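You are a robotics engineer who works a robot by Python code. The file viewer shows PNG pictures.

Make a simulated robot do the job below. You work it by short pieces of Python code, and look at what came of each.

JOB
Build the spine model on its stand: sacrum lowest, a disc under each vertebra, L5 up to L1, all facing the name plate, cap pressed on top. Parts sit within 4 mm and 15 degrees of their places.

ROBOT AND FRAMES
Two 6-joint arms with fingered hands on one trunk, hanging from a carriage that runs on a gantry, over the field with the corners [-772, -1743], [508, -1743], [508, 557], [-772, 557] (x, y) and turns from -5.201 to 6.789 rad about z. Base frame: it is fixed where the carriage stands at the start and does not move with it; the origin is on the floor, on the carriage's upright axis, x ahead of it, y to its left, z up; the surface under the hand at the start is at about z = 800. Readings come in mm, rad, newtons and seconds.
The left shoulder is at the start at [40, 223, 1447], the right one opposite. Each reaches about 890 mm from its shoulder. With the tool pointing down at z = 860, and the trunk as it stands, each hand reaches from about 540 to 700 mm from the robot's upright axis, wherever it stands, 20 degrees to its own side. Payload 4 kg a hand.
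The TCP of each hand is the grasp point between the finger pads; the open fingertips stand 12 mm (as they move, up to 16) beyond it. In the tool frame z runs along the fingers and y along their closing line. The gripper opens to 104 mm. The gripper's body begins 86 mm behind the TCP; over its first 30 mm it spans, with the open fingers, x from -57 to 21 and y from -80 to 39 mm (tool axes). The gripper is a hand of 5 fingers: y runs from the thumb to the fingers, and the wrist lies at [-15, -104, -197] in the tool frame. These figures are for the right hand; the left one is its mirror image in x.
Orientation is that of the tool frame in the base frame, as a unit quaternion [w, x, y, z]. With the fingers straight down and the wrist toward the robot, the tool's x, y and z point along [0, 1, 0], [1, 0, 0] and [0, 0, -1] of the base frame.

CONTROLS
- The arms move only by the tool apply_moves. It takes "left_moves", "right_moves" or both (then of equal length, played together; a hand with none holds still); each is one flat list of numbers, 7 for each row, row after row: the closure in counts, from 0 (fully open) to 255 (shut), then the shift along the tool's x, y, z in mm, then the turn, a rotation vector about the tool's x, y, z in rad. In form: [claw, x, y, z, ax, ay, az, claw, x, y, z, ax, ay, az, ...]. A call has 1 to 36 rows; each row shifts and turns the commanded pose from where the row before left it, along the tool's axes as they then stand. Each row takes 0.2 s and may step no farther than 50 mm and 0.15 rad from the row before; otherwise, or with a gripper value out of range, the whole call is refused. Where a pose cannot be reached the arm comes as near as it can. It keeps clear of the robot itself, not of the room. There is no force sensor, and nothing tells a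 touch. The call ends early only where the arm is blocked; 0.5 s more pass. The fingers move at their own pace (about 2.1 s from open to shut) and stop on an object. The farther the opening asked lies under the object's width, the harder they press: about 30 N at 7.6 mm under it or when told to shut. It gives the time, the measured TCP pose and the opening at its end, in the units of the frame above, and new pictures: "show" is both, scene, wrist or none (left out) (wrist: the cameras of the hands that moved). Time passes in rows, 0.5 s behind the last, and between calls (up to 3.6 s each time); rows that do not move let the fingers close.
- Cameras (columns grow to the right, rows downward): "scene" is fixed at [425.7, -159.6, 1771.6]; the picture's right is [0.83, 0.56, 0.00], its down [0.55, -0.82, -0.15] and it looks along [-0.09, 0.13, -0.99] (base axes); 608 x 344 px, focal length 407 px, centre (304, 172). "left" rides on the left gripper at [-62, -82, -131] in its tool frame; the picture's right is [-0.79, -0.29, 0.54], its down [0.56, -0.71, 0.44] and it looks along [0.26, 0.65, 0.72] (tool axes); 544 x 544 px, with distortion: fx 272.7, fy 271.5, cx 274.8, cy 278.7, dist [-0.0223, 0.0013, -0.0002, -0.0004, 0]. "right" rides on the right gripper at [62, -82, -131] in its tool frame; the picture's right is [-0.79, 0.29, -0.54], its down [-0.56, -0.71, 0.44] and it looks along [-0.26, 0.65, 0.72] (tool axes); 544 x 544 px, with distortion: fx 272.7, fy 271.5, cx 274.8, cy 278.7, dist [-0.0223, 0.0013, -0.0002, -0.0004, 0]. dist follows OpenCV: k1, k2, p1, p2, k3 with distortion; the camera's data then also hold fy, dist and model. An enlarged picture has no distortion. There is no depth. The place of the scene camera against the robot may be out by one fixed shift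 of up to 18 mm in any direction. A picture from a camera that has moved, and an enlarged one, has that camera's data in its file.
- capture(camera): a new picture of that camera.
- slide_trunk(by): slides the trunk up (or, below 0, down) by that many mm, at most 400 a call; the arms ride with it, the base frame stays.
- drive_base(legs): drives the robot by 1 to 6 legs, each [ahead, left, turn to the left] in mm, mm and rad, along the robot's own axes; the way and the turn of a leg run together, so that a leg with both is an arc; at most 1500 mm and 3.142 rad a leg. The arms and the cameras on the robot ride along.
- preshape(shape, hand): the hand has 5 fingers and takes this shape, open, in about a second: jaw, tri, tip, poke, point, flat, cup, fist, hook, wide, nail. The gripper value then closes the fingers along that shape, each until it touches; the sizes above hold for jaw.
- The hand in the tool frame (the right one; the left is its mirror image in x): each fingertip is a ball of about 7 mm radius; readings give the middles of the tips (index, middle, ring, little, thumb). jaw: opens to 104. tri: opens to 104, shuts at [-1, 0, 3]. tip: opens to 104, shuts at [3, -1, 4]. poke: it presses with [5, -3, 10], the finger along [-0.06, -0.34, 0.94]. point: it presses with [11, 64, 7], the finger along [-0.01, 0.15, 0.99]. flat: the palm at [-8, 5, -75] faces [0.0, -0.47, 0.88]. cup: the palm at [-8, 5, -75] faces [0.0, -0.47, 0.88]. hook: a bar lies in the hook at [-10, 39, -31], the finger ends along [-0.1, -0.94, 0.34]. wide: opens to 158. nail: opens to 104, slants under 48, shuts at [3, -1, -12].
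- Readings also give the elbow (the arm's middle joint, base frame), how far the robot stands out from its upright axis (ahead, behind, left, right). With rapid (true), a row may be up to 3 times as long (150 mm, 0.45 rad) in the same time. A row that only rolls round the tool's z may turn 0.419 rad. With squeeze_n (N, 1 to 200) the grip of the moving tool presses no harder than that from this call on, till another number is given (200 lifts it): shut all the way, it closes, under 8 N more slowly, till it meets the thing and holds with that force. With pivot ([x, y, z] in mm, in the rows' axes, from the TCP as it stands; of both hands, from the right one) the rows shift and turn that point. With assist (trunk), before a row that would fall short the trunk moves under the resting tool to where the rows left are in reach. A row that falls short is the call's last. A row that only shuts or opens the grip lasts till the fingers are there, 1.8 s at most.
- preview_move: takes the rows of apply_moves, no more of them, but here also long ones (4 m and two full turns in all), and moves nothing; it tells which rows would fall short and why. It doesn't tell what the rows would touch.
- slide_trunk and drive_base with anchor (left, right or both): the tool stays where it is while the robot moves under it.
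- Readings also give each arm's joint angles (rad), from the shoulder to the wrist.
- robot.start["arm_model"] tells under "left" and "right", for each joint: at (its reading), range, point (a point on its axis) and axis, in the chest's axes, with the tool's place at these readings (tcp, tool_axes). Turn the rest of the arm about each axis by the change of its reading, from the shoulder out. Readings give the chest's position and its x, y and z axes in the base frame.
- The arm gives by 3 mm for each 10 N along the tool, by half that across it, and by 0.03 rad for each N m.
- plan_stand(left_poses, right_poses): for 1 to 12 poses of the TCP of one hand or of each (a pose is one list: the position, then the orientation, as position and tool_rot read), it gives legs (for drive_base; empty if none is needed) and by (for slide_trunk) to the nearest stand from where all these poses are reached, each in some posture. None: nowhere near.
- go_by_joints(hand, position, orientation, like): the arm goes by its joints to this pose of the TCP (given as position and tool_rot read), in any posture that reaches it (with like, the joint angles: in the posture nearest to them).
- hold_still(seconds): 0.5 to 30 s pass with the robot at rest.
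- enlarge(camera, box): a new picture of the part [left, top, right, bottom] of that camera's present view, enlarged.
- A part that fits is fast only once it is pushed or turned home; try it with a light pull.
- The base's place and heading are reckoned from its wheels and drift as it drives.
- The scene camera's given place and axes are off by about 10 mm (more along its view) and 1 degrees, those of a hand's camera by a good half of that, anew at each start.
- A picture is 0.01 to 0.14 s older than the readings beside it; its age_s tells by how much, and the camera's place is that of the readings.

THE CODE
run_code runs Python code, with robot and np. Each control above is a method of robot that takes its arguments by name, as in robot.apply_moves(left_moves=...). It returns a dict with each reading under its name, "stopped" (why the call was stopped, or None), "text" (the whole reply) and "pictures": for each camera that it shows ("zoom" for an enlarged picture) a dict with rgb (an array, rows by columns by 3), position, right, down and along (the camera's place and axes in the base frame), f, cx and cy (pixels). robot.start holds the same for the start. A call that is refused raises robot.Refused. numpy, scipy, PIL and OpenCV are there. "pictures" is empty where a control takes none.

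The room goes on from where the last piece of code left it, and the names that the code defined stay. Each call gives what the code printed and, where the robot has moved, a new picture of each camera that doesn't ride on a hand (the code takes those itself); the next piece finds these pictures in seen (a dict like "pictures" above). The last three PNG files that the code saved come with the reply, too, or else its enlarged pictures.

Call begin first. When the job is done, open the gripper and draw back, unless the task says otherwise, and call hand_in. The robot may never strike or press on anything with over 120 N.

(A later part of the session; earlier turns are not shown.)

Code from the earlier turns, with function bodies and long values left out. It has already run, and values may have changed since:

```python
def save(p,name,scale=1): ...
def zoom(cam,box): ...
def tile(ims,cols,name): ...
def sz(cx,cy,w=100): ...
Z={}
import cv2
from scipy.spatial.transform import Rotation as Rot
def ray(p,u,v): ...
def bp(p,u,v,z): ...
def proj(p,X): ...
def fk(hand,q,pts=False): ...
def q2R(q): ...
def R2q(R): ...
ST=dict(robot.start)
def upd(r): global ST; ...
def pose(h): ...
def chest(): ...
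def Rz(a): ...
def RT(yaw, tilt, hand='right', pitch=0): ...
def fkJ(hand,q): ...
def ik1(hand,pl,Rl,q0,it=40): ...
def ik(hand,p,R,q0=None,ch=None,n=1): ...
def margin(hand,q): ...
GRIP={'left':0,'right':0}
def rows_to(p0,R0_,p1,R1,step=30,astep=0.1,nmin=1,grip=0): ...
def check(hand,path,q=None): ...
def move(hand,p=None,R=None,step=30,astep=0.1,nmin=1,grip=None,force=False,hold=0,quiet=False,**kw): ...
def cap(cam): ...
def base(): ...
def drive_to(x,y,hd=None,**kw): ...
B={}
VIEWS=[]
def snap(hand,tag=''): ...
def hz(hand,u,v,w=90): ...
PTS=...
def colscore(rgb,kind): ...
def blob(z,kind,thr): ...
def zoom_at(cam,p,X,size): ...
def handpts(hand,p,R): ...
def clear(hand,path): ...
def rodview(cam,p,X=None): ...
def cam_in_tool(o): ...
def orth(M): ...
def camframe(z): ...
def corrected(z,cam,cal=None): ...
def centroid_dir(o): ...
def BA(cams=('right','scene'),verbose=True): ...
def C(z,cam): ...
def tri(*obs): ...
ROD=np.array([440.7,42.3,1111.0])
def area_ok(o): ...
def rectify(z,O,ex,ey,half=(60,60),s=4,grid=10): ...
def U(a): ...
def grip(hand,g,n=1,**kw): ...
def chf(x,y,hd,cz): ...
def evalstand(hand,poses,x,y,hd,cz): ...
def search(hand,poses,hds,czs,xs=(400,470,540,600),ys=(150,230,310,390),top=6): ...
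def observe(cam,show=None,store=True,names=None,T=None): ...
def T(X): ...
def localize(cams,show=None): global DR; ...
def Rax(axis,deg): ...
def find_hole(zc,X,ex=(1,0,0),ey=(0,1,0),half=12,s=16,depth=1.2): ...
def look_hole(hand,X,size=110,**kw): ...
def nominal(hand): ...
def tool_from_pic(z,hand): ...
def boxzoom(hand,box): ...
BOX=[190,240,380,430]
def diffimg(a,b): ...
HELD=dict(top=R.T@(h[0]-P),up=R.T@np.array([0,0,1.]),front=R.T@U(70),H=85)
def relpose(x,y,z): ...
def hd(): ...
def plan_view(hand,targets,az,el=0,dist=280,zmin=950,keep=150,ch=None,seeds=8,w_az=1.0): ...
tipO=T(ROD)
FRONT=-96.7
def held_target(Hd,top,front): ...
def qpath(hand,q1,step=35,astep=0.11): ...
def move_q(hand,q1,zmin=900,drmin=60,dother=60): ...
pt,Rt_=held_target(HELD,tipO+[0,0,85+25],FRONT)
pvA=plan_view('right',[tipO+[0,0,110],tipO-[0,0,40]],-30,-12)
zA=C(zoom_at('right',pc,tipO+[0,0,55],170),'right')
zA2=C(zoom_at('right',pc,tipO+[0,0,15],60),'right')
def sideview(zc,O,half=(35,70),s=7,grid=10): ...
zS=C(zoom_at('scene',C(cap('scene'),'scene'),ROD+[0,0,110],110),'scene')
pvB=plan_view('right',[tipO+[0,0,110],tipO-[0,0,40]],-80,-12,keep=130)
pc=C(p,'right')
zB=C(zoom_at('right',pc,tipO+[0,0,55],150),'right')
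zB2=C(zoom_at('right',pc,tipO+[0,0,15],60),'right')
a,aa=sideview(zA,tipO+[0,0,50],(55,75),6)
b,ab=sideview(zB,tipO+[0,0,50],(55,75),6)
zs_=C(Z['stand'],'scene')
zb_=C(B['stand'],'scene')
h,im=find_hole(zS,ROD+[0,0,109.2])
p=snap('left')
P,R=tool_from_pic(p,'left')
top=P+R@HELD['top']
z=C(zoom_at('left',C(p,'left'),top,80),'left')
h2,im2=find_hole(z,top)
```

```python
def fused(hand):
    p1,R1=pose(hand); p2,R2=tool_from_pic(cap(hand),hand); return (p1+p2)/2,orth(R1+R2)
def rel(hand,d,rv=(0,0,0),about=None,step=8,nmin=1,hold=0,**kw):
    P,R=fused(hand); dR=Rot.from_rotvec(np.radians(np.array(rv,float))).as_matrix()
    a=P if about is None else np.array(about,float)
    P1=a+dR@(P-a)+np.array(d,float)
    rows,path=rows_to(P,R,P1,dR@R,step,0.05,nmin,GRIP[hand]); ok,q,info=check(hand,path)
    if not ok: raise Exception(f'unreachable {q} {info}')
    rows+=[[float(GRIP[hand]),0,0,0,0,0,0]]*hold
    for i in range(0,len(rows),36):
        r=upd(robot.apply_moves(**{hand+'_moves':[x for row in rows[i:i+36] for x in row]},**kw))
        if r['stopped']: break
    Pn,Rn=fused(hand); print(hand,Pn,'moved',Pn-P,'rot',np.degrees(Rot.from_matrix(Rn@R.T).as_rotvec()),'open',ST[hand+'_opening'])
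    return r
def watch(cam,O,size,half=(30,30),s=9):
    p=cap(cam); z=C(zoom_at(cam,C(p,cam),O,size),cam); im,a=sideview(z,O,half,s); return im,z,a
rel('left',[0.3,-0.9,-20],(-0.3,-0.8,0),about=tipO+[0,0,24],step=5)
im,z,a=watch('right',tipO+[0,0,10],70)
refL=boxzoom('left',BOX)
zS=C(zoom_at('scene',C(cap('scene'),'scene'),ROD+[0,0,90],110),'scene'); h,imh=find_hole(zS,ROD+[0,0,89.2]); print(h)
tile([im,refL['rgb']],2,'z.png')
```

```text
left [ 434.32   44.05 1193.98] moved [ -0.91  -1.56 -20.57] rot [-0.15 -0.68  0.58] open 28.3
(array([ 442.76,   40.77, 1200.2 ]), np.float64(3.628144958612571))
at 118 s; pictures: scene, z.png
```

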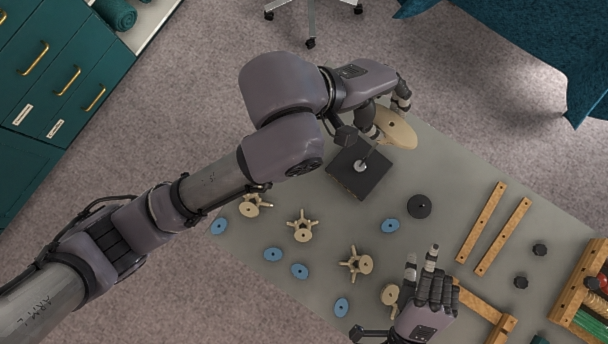

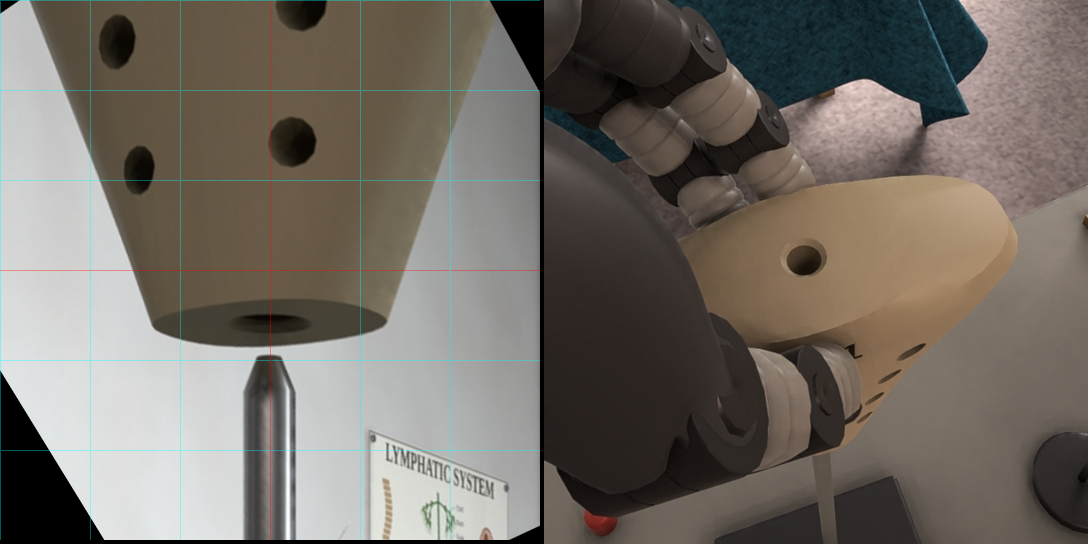

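```python
def goto(hand,P1,R1,step=8,nmin=1,hold=0,quiet=False,**kw):
    P,R=fused(hand); P1=np.array(P1,float)
    rows,path=rows_to(P,R,P1,R1,step,0.08,nmin,GRIP[hand]); ok,q,info=check(hand,path)
    if not ok: raise Exception(f'unreachable {q} {info}')
    rows+=[[float(GRIP[hand]),0,0,0,0,0,0]]*hold
    for i in range(0,len(rows),36):
        r=upd(robot.apply_moves(**{hand+'_moves':[x for row in rows[i:i+36] for x in row]},**kw))
        if r['stopped']: break
    Pn,Rn=fused(hand)
    if not quiet: print(hand,Pn,'err',Pn-P1,'rot',np.degrees(Rot.from_matrix(Rn@R1.T).as_rotvec()),'open',ST[hand+'_opening'])
    return r
PL,RL=fused('left'); PL=np.array([434.2,44.4,PL[2]])
ims=[]
for dz in (-14,-40):
    goto('left',PL+[0,0,dz],RL,step=4)
    im,z,a=watch('right',tipO+[0,0,-5],120,(45,45),6); zl=boxzoom('left',BOX); ims+=[im,diffimg(refL,zl)]
tile(ims,2,'z.png')
```

```text
left [ 434.93   45.51 1181.38] err [0.73 1.11 1.4 ] rot [ 0.08 -0.07 -0.09] open 28.3
left [ 433.62   45.39 1153.91] err [-0.58  0.99 -0.07] rot [ 0.07 -0.04 -0.11] open 28.4
at 121 s; pictures: scene, z.png
```

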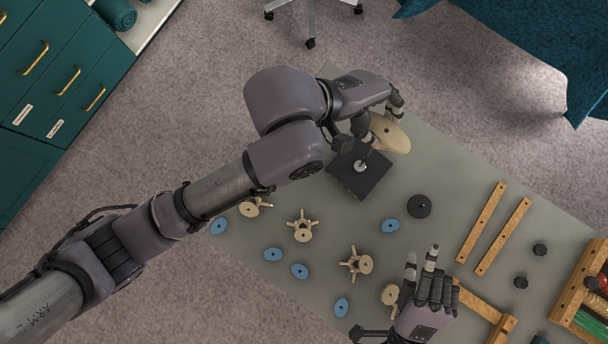

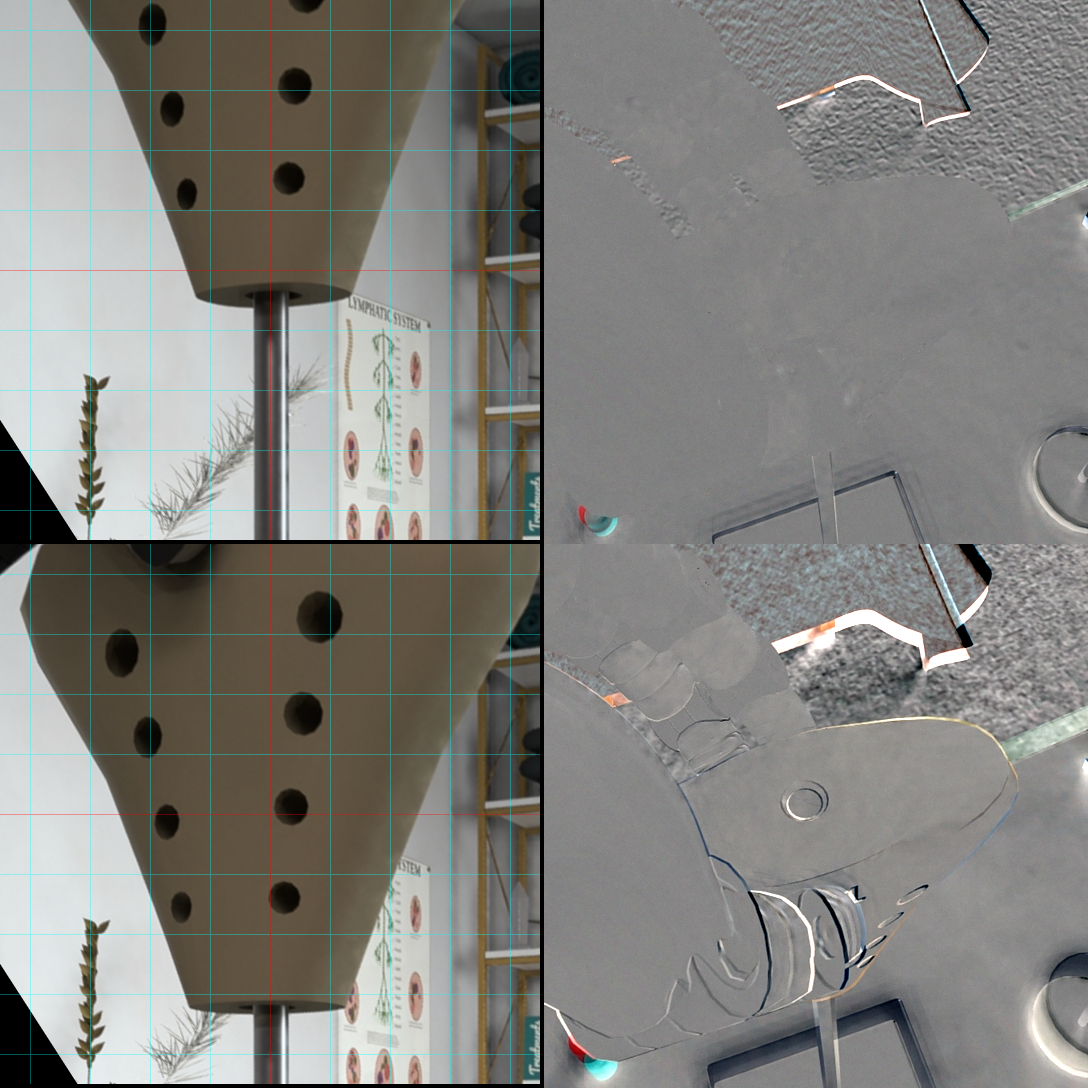

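```python
ims=[]
for dz in (-70,-110):
    prev=boxzoom('left',BOX)
    goto('left',PL+[0,0.3,dz],RL,step=5)
    im,z,a=watch('right',tipO+[0,0,-30],160,(67,67),4); zl=boxzoom('left',BOX); ims+=[im,zl['rgb'],diffimg(prev,zl)]
tile(ims,3,'z.png'); print(ST['left_fingertips'])
```

```text
left [ 434.75   44.   1123.83] err [ 0.55 -0.7  -0.15] rot [ 0.1  -0.01 -0.09] open 28.5
left [ 434.82   44.52 1085.01] err [ 0.62 -0.18  1.02] rot [ 0.1  -0.06 -0.07] open 28.7
[[-6.8, 20.4, 4.5], [9.9, 20.8, 4.0], [27.0, -4.2, -64.5], [43.0, -7.2, -69.8], [-0.4, -22.7, 2.4]]
at 125 s; pictures: scene, z.png
```

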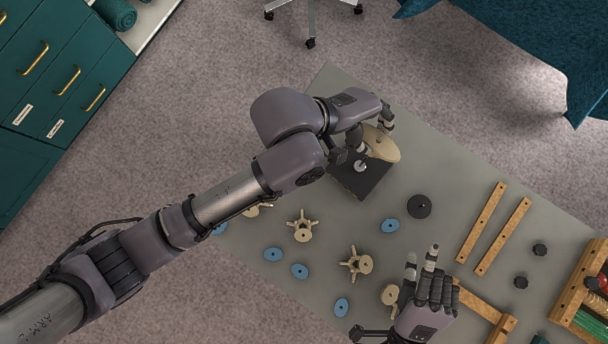

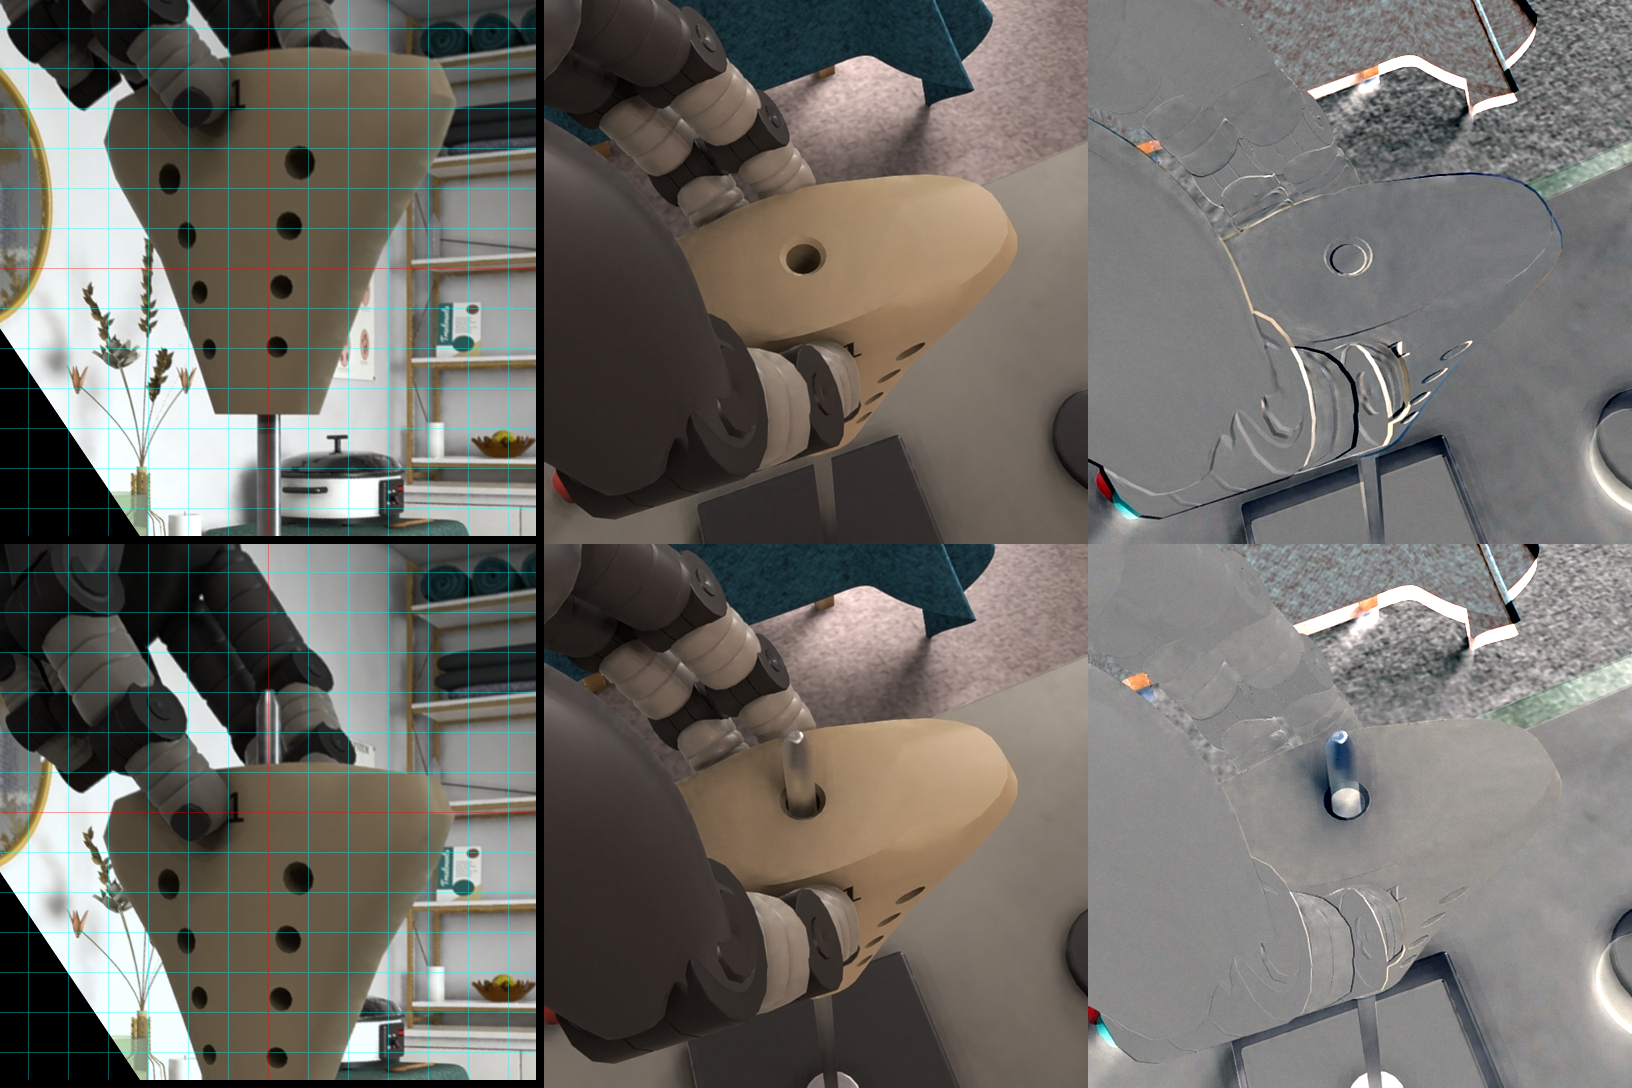

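```python
ims=[]
for zz in (1025,965,916):
    prev=boxzoom('left',BOX)
    goto('left',[434.4,44.6,zz],RL,step=6)
    zl=boxzoom('left',BOX); ims+=[cap('right')['rgb'],cap('left')['rgb'],diffimg(prev,zl)]
    print(ST['left_joint angles'])
tile(ims,3,'z.png')
im,z,a=watch('right',T([440.8,42,840]),80); save({'rgb':np.hstack([im,z['rgb'][:540]])},'b.png')
```

```text
left [ 433.35   43.61 1024.85] err [-1.05 -0.99 -0.15] rot [-0.31 -0.41 -0.18] open 28.7
[0.084, 0.229, 0.0, 1.541, 0.487, -0.819, 0.41]
left [435.51  45.21 964.02] err [ 1.11  0.61 -0.98] rot [-0.34 -0.04  0.17] open 28.7
[0.127, 0.194, 0.0, 1.316, 0.545, -0.661, 0.278]
left [433.55  44.03 917.43] err [-0.85 -0.57  1.43] rot [0.14 0.22 0.18] open 28.6
[0.183, 0.178, 0.0, 1.107, 0.654, -0.529, 0.115]
Traceback (most recent call last):
  File "code35", line 17, in watch
    p=cap(cam); z=C(zoom_at(cam,C(p,cam),O,size),cam); im,a=sideview(z,O,half,s); return im,z,a
                  ~^^^^^^^^^^^^^^^^^^^^^^^^^^^^^^^^^^
  File "code15", line 6, in C
    o,R=corrected(z,cam); d=dict(z); d.update(position=o,right=R[:,0],down=R[:,1],along=R[:,2]); return d
        ~~~~~~~~~^^^^^^^
  File "code14", line 17, in corrected
    o,R=camframe(z); return o+R@c[:3],R@Rot.from_rotvec(c[3:]/1000).as_matrix()
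        ~~~~~~~~^^^
  File "code14", line 13, in camframe
    def camframe(z): return np.array(z['position'],float),orth(np.array([z['right'],z['down'],z['along']]).T)
                                     ~^^^^^^^^^^^^
TypeError: 'NoneType' object is not subscriptable
at 132 s; pictures: scene, z.png
```

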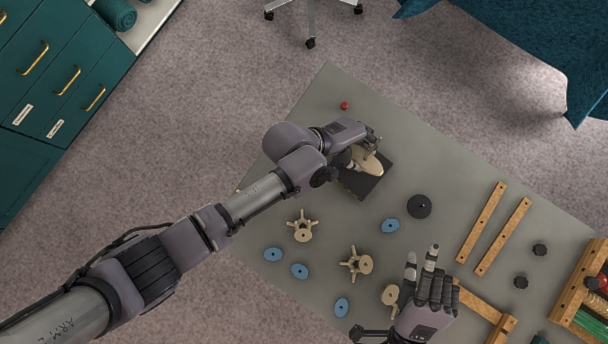

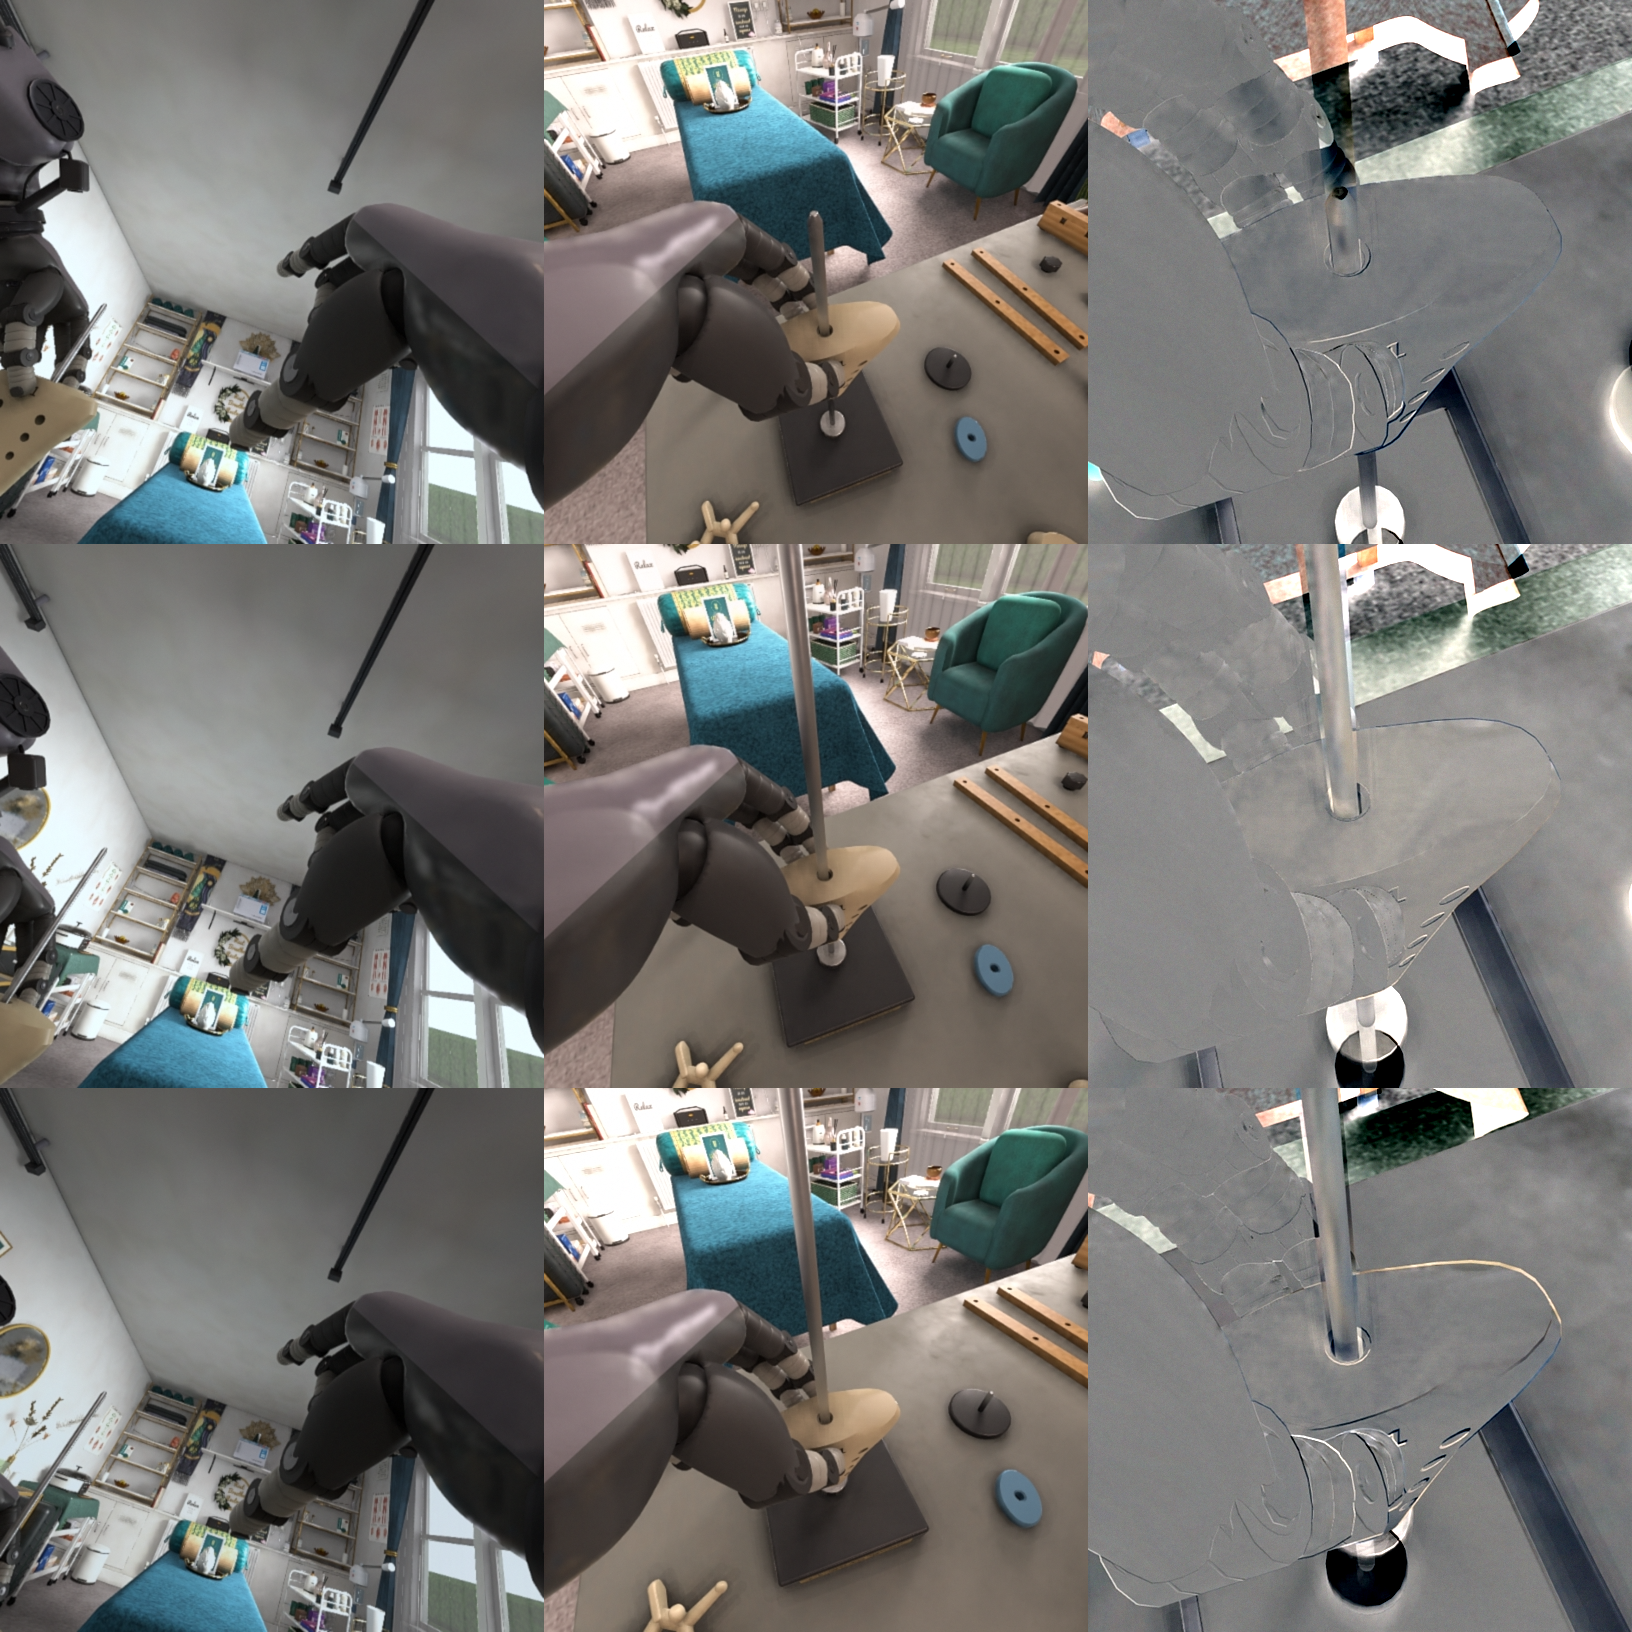

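```python
def topview(O,size=150,half=(70,70),s=5,a=-6.7):
    zS=C(zoom_at('scene',C(cap('scene'),'scene'),O,size),'scene'); return rectify(zS,O,U(a),U(a+90),half,s),zS
im1,zS=topview([441.1,41.9,921])
im2=rectify(zS,[440.9,42,820.3],U(-6.7),U(83.3),(70,70),5)
p=cap('left'); z=C(zoom_at('left',C(p,'left'),T([441,42,921]),130),'left')
tile([im1,im2],2,'z.png')
```

```text
at 132 s; pictures: z.png
```

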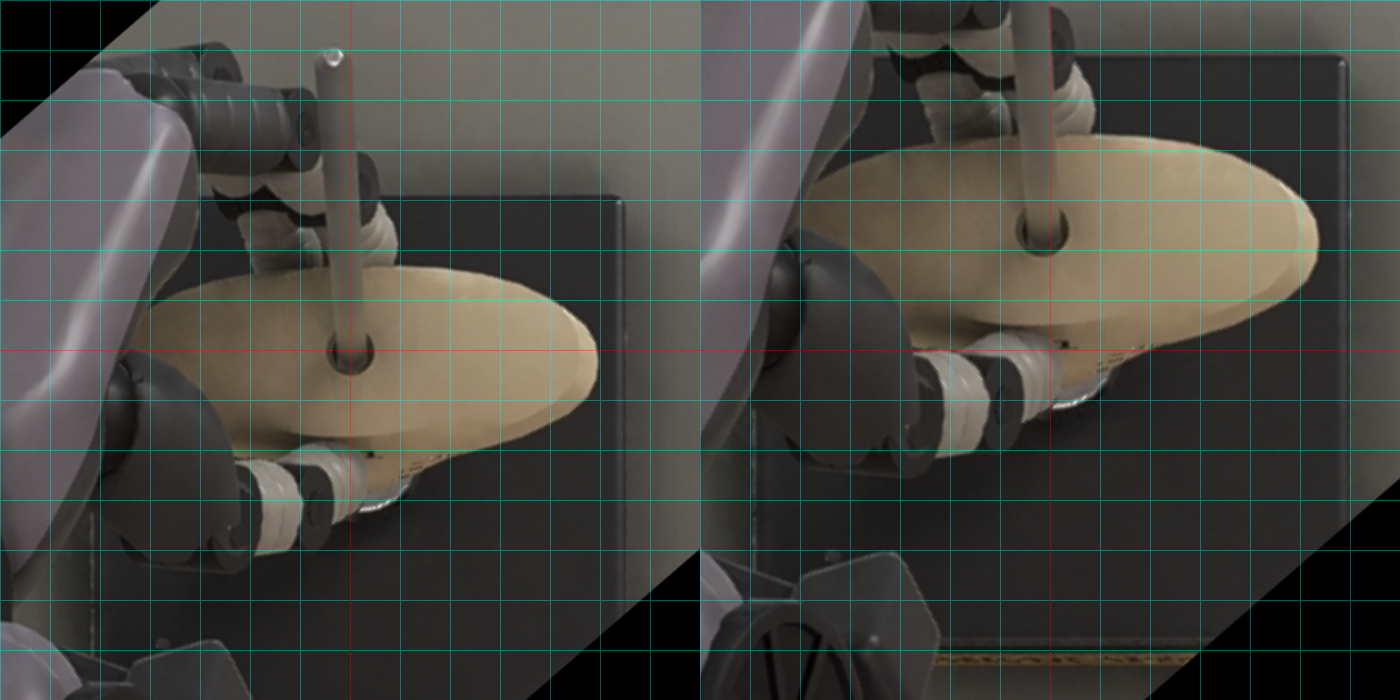

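```python
prev=boxzoom('left',BOX)
goto('left',[434.4,44.6,909.6],RL,step=2.5)
zl=boxzoom('left',BOX)
grip('left',150,2); zl2=boxzoom('left',BOX); grip('left',70,2)
P,R=pose('left')
move('left',P+U(173.3)*45+[0,0,45],step=12)
move('left',P+U(173.3)*110+[0,0,130],step=25)
im1,zS=topview([441.1,41.9,915.5])
tile([diffimg(prev,zl),diffimg(zl,zl2),im1],3,'z.png')
```

```text
left [432.92  44.85 909.4 ] err [-1.48  0.25 -0.2 ] rot [0.11 0.21 0.15] open 28.4
left at [387.5  51.  955.1] err [-0.61  1.05  1.6 ] rot err [0. 0. 0.] open 74.7 (np.float64(0.53), np.float64(0.04))
left at [ 324.5   54.6 1037.2] err [ 0.95 -2.93 -1.3 ] rot err [0. 0. 0.] open 74.7 (np.float64(0.66), np.float64(0.06))
at 139 s; pictures: scene
```

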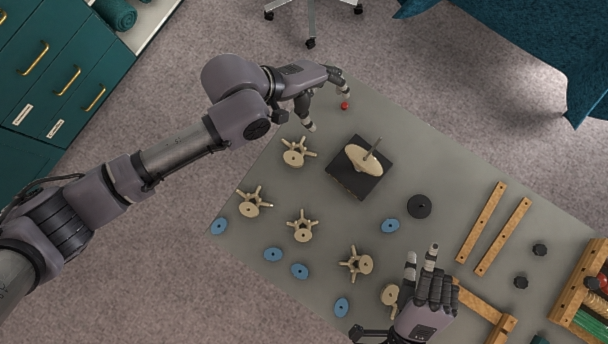

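View /workdir/runs/start0/z.png

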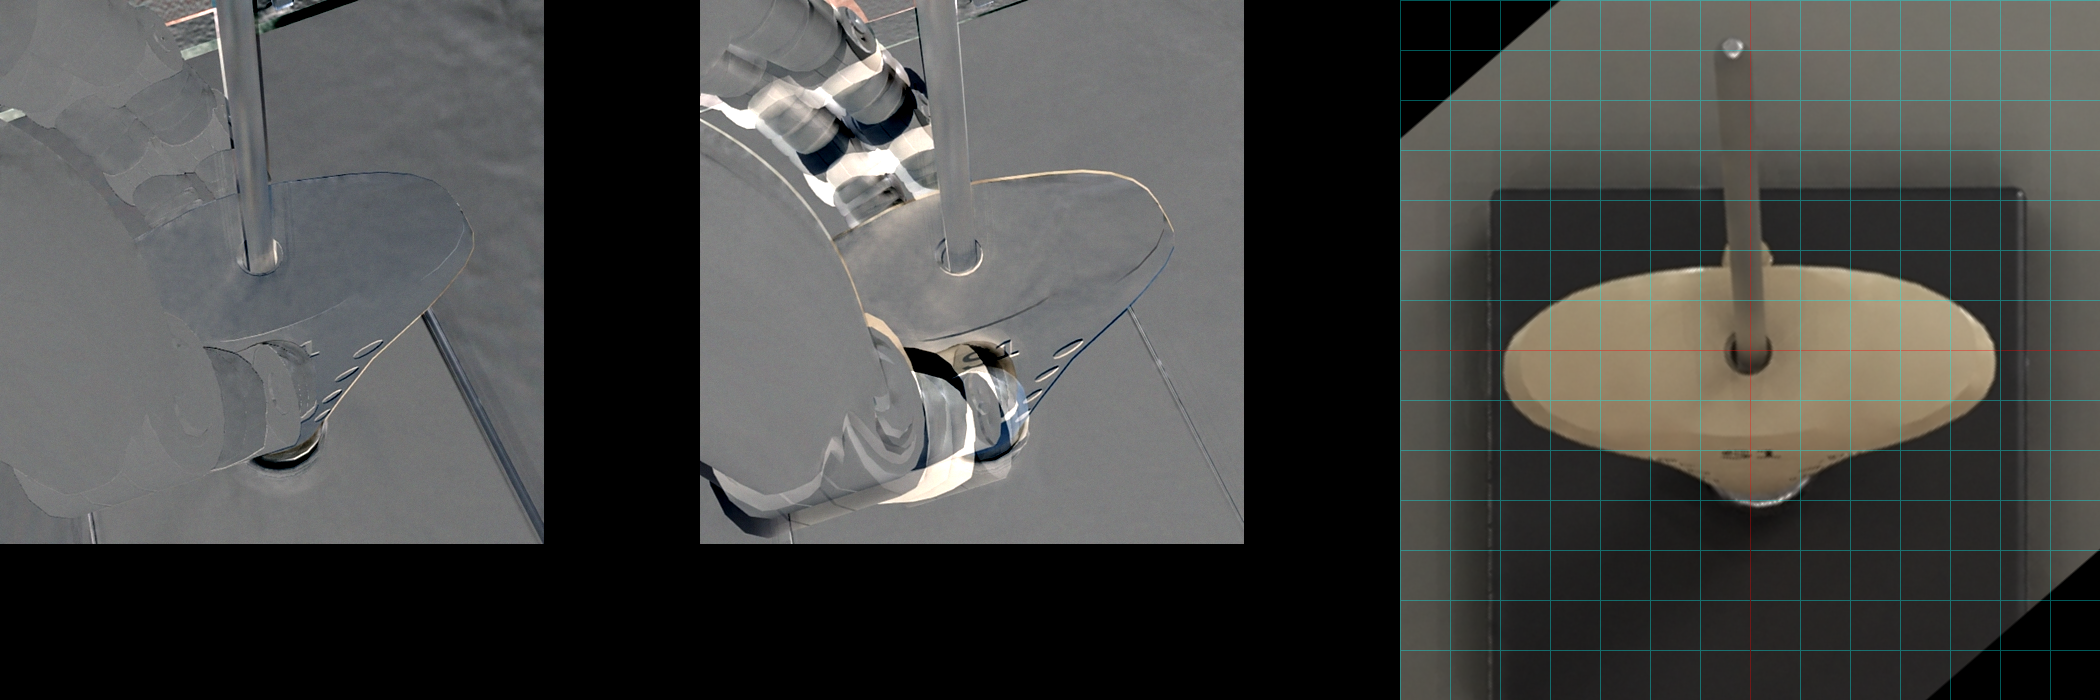

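```python
move('left',[330,-20,1120],RT(100,30,'left'))
upd(robot.preshape(shape='tip',hand='left')); grip('left',140,2,squeeze_n=12)
P,R=pose('left'); print(ST['left_fingertips'])
pv=plan_view('right',[P+[0,0,70],P-[0,0,20]],-55,0,dist=300,keep=150)
move_q('right',pv[2])
p=snap('right'); z=C(zoom_at('right',C(p,'right'),P+[0,0,40],220),'right')
ex=np.cross(R[:,1],[0,0,1])
im=rectify(z,P,ex,[0,0,1],(100,100),4)
for f in ST['left_fingertips']:
    u=proj(z,P+R@np.array(f))[0]; 
print(z['position'],P)
tile([im,z['rgb']],2,'z.png')
```

```text
left at [ 328.3  -17.9 1120.8] err [-1.7  2.1  0.8] rot err [ 0.19 -0.23  0.02] open 74.7 (np.float64(0.44), np.float64(0.22))
[[-8.3, 28.7, 4.9], [10.3, -4.0, -46.7], [26.2, -7.3, -55.0], [42.5, -10.1, -60.8], [0.5, -31.4, 3.0]]
cost 2.97 q [-0.16 -0.19  0.    1.47  2.27 -1.17 -1.74] tcp [ 583.76 -187.11 1176.6 ] cam [ 596.35 -342.97 1119.34] az -51.0 el -4.0 d 422.0
rows 5 zmin 972 rod 205 other 231
right [ 583.6 -189.4 1173.8] [-0.161, -0.192, 0.0, 1.477, 2.269, -1.162, -1.735]
[ 596.23 -353.27 1113.44] [ 328.7  -17.9 1120.4]
at 145 s; pictures: scene, z.png
```

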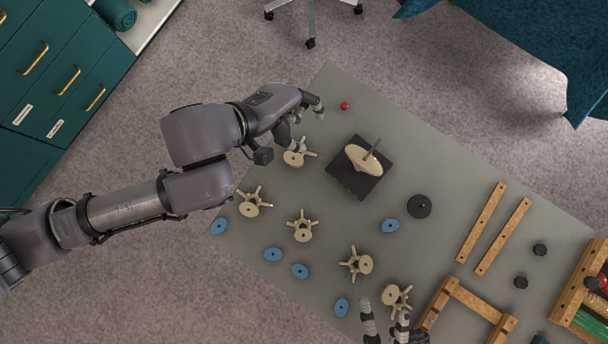

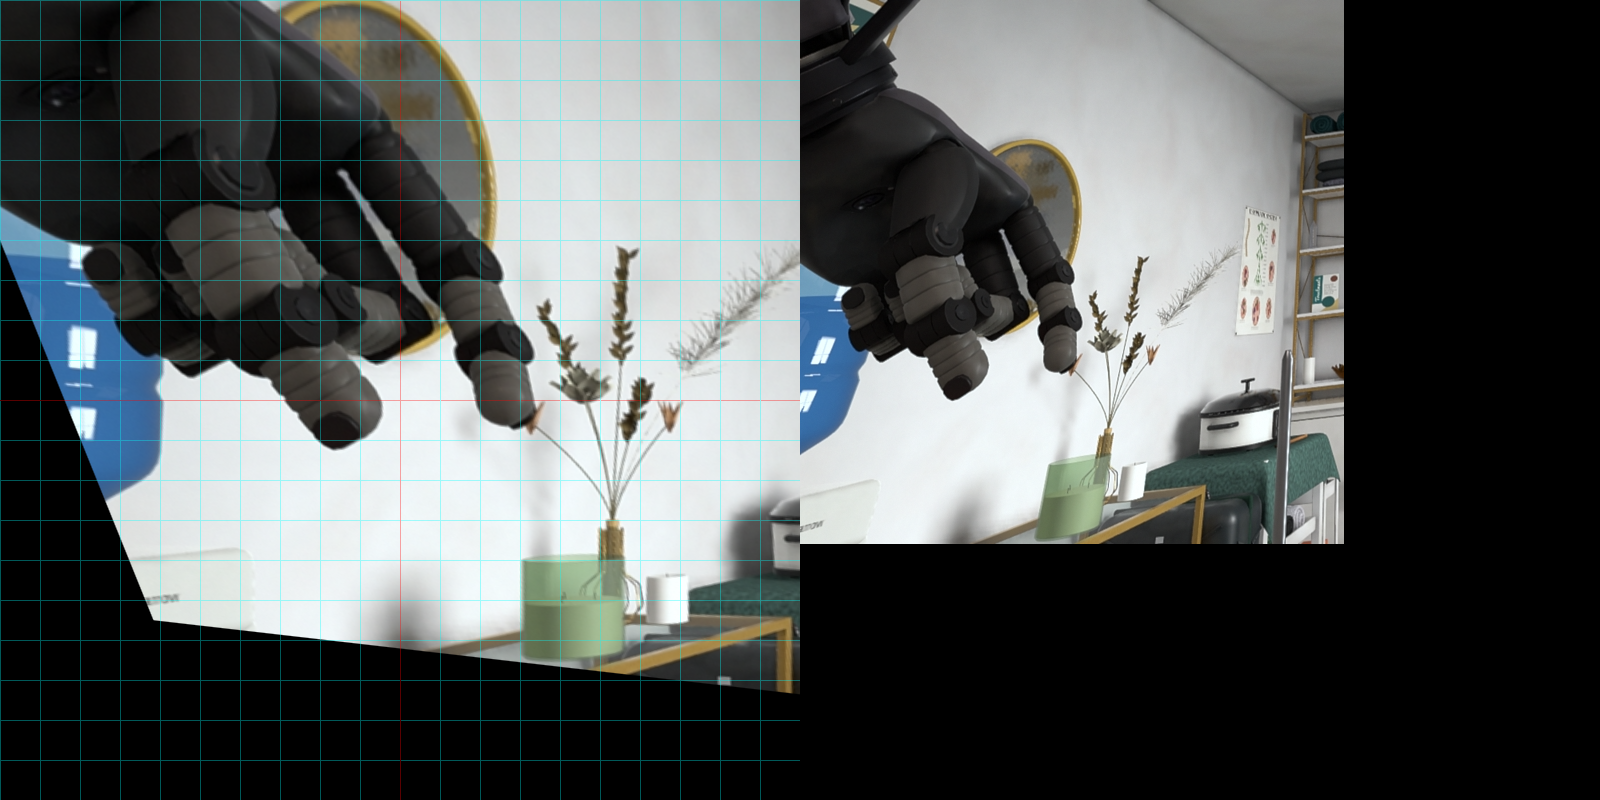

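```python
v=[C(z,'right') for z in VIEWS[1]['z']]; Bc={k:C(z,'scene') for k,z in B.items()}
def hole3d(obs,X):
    X=np.array(X,float)
    for it in range(3):
        A=np.zeros((3,3));b=np.zeros(3)
        for z in obs:
            h,_=find_hole(z,X); d=(h[0]-[0,0,1.2])-z['position']; d/=np.linalg.norm(d); M=np.eye(3)-np.outer(d,d); A+=M;b+=M@z['position']
        X=np.linalg.solve(A,b)+[0,0,1.2]
    return X
print('d2',hole3d([v[5],Bc['vc']],PTS['d2']+[0,0,5]),'d3',hole3d([v[5],Bc['vc']],PTS['d3']+[0,0,5]))
VERT={}
for n,zr,zs_,X in [('L5',v[2],Bc['va'],[298.8,-31.4,827]),('L1',v[3],Bc['vc'],[420.9,-169.6,826]),('L3',v[4],Bc['vb'],[280.4,-192.5,826])]:
    VERT[n]=hole3d([zr,zs_],X); print(n,VERT[n])
VERT['L2']=find_hole(Bc['vd'],bp(Bc['vd'],885-608,448-344,826))[0][0]; VERT['L4']=find_hole(Bc['vd'],bp(Bc['vd'],993-608,580-344,826))[0][0]
print(VERT)
FR=dict(L5=-81,L3=-83,L1=-54,L2=32,L4=-173)
zz=dict(L5=Bc['va'],L3=Bc['vb'],L1=Bc['vc'],L2=Bc['vd'],L4=Bc['vd'])
tile([rectify(zz[n],VERT[n],U(FR[n]+90),U(FR[n]+180),(60,60),5) for n in ('L5','L4','L3','L2','L1')],3,'z.png')
```

```text
d2 [ 387.27 -246.51  810.41] d3 [ 461.6  -243.11  809.89]
L5 [298.79 -31.1  826.03]
L1 [ 421.15 -169.53  826.13]
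L3 [ 280.53 -192.63  826.52]
{'L5': array([298.79, -31.1 , 826.03]), 'L1': array([ 421.15, -169.53,  826.13]), 'L3': array([ 280.53, -192.63,  826.52]), 'L2': array([ 579.14, -143.17,  826.  ]), 'L4': array([ 662.63, -168.17,  826.  ])}
at 145 s; pictures: z.png
```

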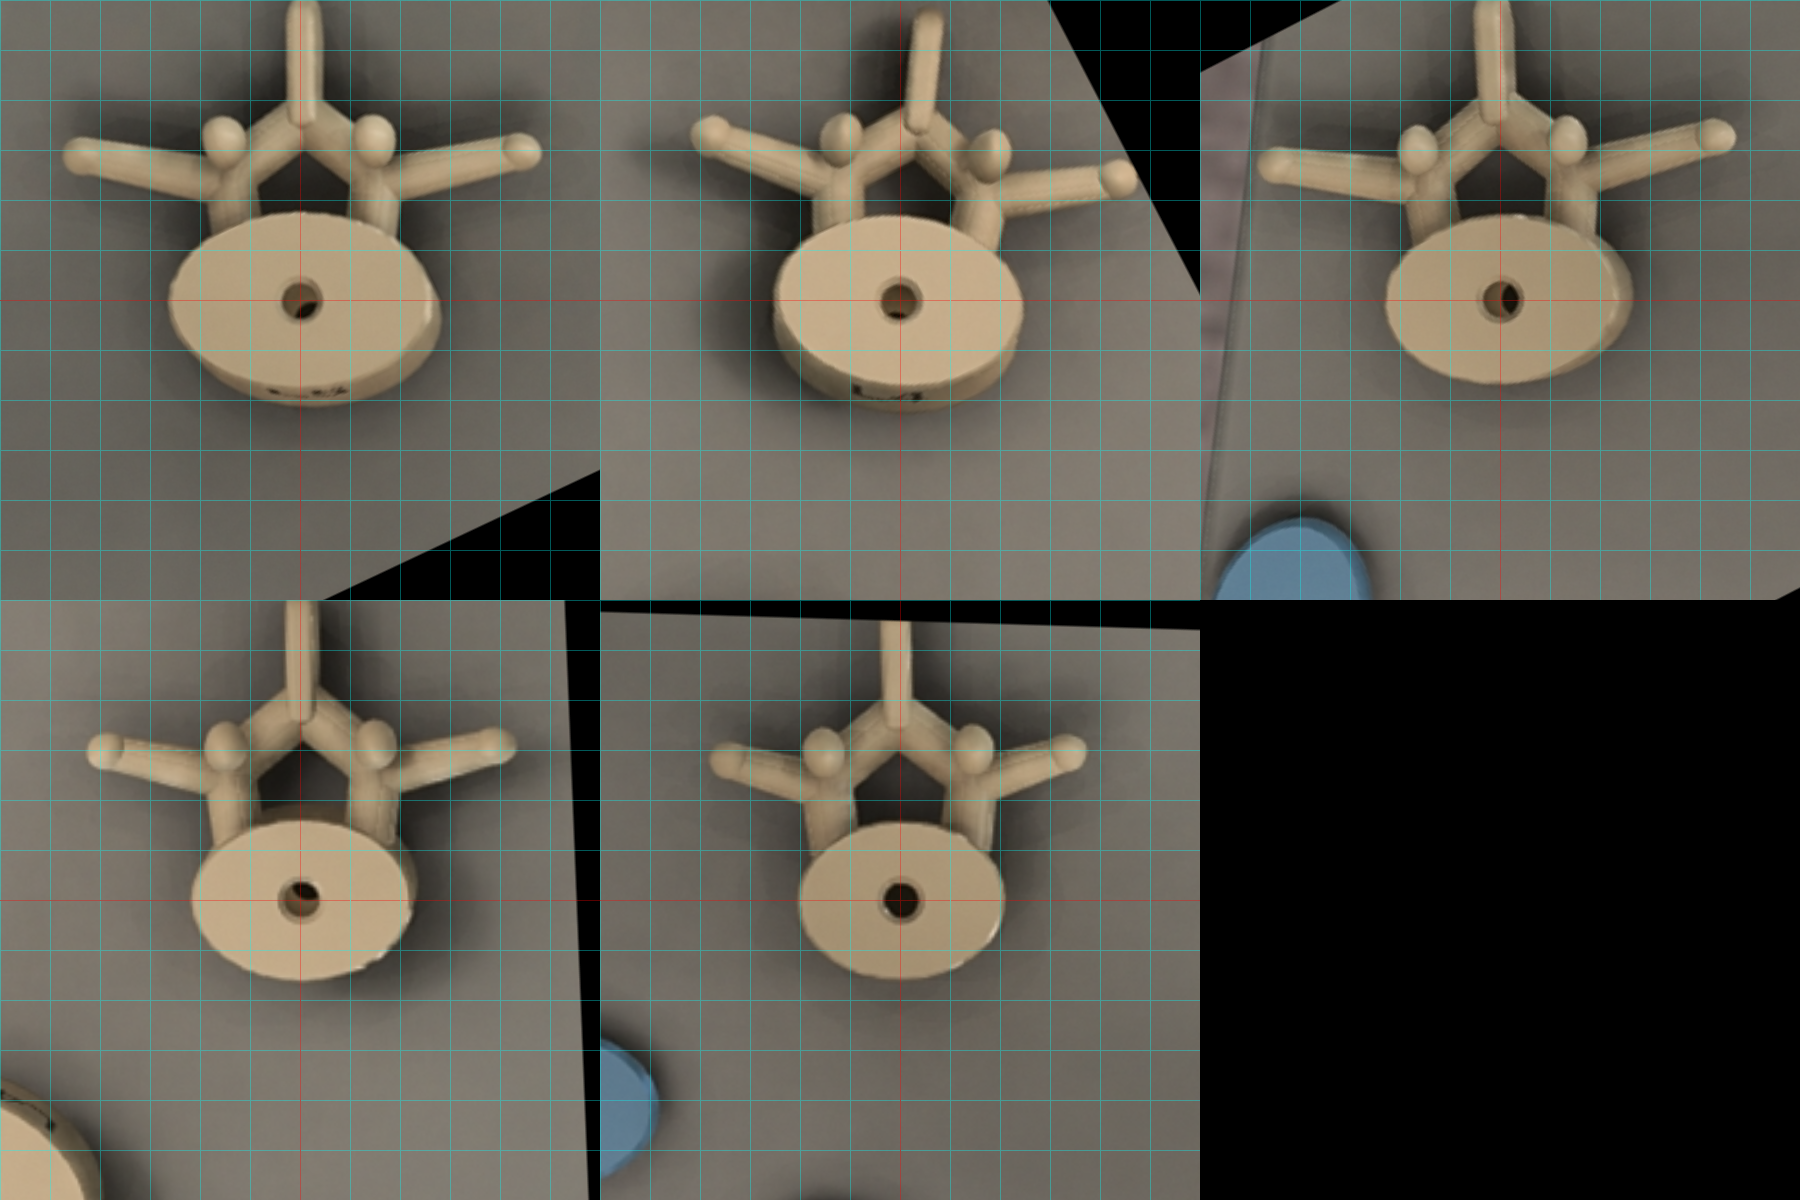

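```python
FR=dict(L5=-80.3,L4=-179,L3=-79.2,L2=32.7,L1=-52.7); WID=dict(L5=52,L4=49,L3=46,L2=43.5,L1=41)
DY=dict(d1=82,d2=35.3,d3=-0.7,d4=108.4,d5=54.8)
def pinch(w):
    i=np.array([7.0+0.032*w,w/2+6.5,4.2]); t=np.array([0,-(w/2+7.5),2.9]); return i,t
def graspR(yaw,tilt,w):
    i,t=pinch(w); y=(i-t)/np.linalg.norm(i-t); z=np.array([0,0,1.])-y*y[2]; z/=np.linalg.norm(z)
    G=np.array([np.cross(y,z),y,z]).T
    return RT(yaw,tilt)@G.T,(i+t)/2
Rg,cg=graspR(-6.7,30,45)
o=search('right',[([441,42,zz],Rg) for zz in (1150,1030,915)],(-40,-30,-20,-10,0),(1447,1500))
for n in ('d3','d2','d5'):
    print(n); Rg,cg=graspR(DY[n],30,45); o=search('right',[(PTS[n]+[0,0,zz],Rg) for zz in (5,120)],(-30,-15,0,15,30),(1447,),top=3)
```

```text
(np.float64(0.69), -23, 520, -10, 1447, 540, 390, array([ 0.25,  0.48,  0.  ,  1.24,  1.03, -0.97, -0.07]))
(np.float64(0.67), -99, 432, 0, 1500, 540, 390, array([ 0.23,  0.4 ,  0.  ,  1.12,  0.93, -0.77, -0.  ]))
(np.float64(0.63), -37, 441, -10, 1500, 540, 310, array([ 0.23,  0.29,  0.  ,  1.19,  0.85, -0.87, -0.08]))
(np.float64(0.62), 40, 518, -20, 1500, 540, 310, array([ 0.32,  0.31,  0.  ,  1.07,  0.98, -0.98, -0.32]))
(np.float64(0.6), -99, 432, 0, 1447, 540, 390, array([ 0.17,  0.45,  0.  ,  1.35,  0.86, -0.87,  0.18]))
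(np.float64(0.6), -159, 432, 0, 1447, 600, 390, array([ 0.41,  0.39,  0.  ,  1.05,  0.85, -0.87,  0.05]))
d3
(np.float64(0.78), 270, 226, -30, 1447, 400, 310, array([-0.11,  0.56,  0.  ,  1.71,  1.2 , -1.14, -0.25]))
(np.float64(0.72), 176, 237, -15, 1447, 400, 390, array([-0.21,  0.75,  0.  ,  1.66,  1.33, -0.87, -0.12]))
(np.float64(0.69), 156, 160, -15, 1447, 400, 310, array([-0.23,  0.55,  0.  ,  1.82,  1.03, -0.95,  0.04]))
d2
(np.float64(0.75), -154, -108, 30, 1447, 400, 390, array([-0.29,  0.74,  0.  ,  1.74,  1.18, -0.75,  0.11]))
(np.float64(0.73), -79, -50, 15, 1447, 400, 310, array([-0.18,  0.56,  0.  ,  1.78,  1.11, -1.02, -0.08]))
(np.float64(0.71), -13, 64, 0, 1447, 400, 310, array([-0.06,  0.55,  0.  ,  1.66,  1.24, -1.24, -0.36]))
d5
(np.float64(0.77), 79, 35, 30, 1447, 400, 310, array([-0.15,  0.56,  0.  ,  1.75,  1.16, -1.08, -0.17]))
(np.float64(0.66), 113, 162, 15, 1447, 400, 310, array([-0.02,  0.54,  0.  ,  1.62,  1.25, -1.3 , -0.43]))
(np.float64(0.64), 134, 85, 15, 1447, 400, 230, array([-0.03,  0.33,  0.  ,  1.74,  1.02, -1.37, -0.34]))
at 145 s; pictures: none, as the robot has not moved
```

```python
def park_q(hand,z=1185,cz=1480):
    s=1 if hand=='left' else -1
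    q,e=ik(hand,[540,s*340,z],RT(-s*10,30,hand),q0=[0.3,0.6,0,1.8,1.1,-1.3,0.2],ch=chf(0,0,0,cz)); assert e<1; return q
QP={h:park_q(h) for h in('left','right')}; print(QP)
move('left',pose('left')[0]+[-20,0,110])
move_q('left',QP['left'],zmin=1150,drmin=40)
move_q('right',QP['right'],zmin=950)
upd(robot.preshape(shape='tip',hand='right'))
drive_to(0,-500); drive_to(0,0,-15); drive_to(130,160)
upd(robot.slide_trunk(by=float(1480-ST['chest position'][2])))
p=localize(['right','left']); save(p,'l.png')
```

```text
{'left': array([ 0.33,  0.69,  0.  ,  1.81,  1.18, -1.38,  0.25]), 'right': array([ 0.33,  0.69,  0.  ,  1.81,  1.18, -1.38,  0.25])}
Traceback (most recent call last):
  File "code44", line 6, in <module>
    move('left',pose('left')[0]+[-20,0,110])
    ~~~~^^^^^^^^^^^^^^^^^^^^^^^^^^^^^^^^^^^^
  File "code7", line 25, in move
    if not ok and not force: raise Exception(f'unreachable {q} {info}')
                             ^^^^^^^^^^^^^^^^^^^^^^^^^^^^^^^^^^^^^^^^^^
Exception: unreachable [-0.69  1.47  0.    2.26  0.14 -0.68  2.14] (array([ 308.7,  -17.9, 1230.4]), np.float64(16.408971971172292))
at 145 s; pictures: none, as the robot has not moved
```

```python
print(ST['left_joint angles'])
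move_q('left',QP['left'],zmin=1080,drmin=50)
move_q('right',QP['right'],zmin=950)
upd(robot.preshape(shape='tip',hand='right'))
drive_to(0,-500); drive_to(0,0,-15); drive_to(130,160)
upd(robot.slide_trunk(by=float(1480-ST['chest position'][2])))
p=localize(['left','right']); save(p,'l.png')
```

```text
[-0.3, 0.538, 0.0, 2.07, 0.264, -0.932, 1.119]
rows 10 zmin 1114 rod 77 other 236
left [ 391.6   53.7 1248.3] [0.332, 0.693, 0.0, 1.81, 1.187, -1.382, 0.243]
rows 20 zmin 1006 rod 272 other 289
right [1006.2 -239.4 1248.9] [0.333, 0.691, 0.0, 1.808, 1.18, -1.381, 0.246]
base [13.1, -503.5, 1.114] chest [10.9, -502.4, 1543.0] R [553.0, -165.3, 1249.9] L [-59.0, 130.8, 1249.5]
base [-7.2, -1.3, -0.274] chest [-7.6, 1.2, 1543.6] R [421.8, -472.4, 1250.3] L [603.8, 183.1, 1248.3]
base [130.2, 156.2, -0.279] chest [129.4, 157.6, 1542.9] R [558.0, -315.6, 1249.8] L [740.6, 339.9, 1249.5]
left [('d4', 0.96), ('d5', 0.95)]
right [('d3', 1.02), ('d5', 0.96)]
DR [ 0.55  0.54 -0.22] res [array([-1.6,  1.7]), array([-1.,  1.]), array([ 0.1, -0.1]), array([ 0.6, -0.5])]
at 166 s; pictures: scene, l.png
```

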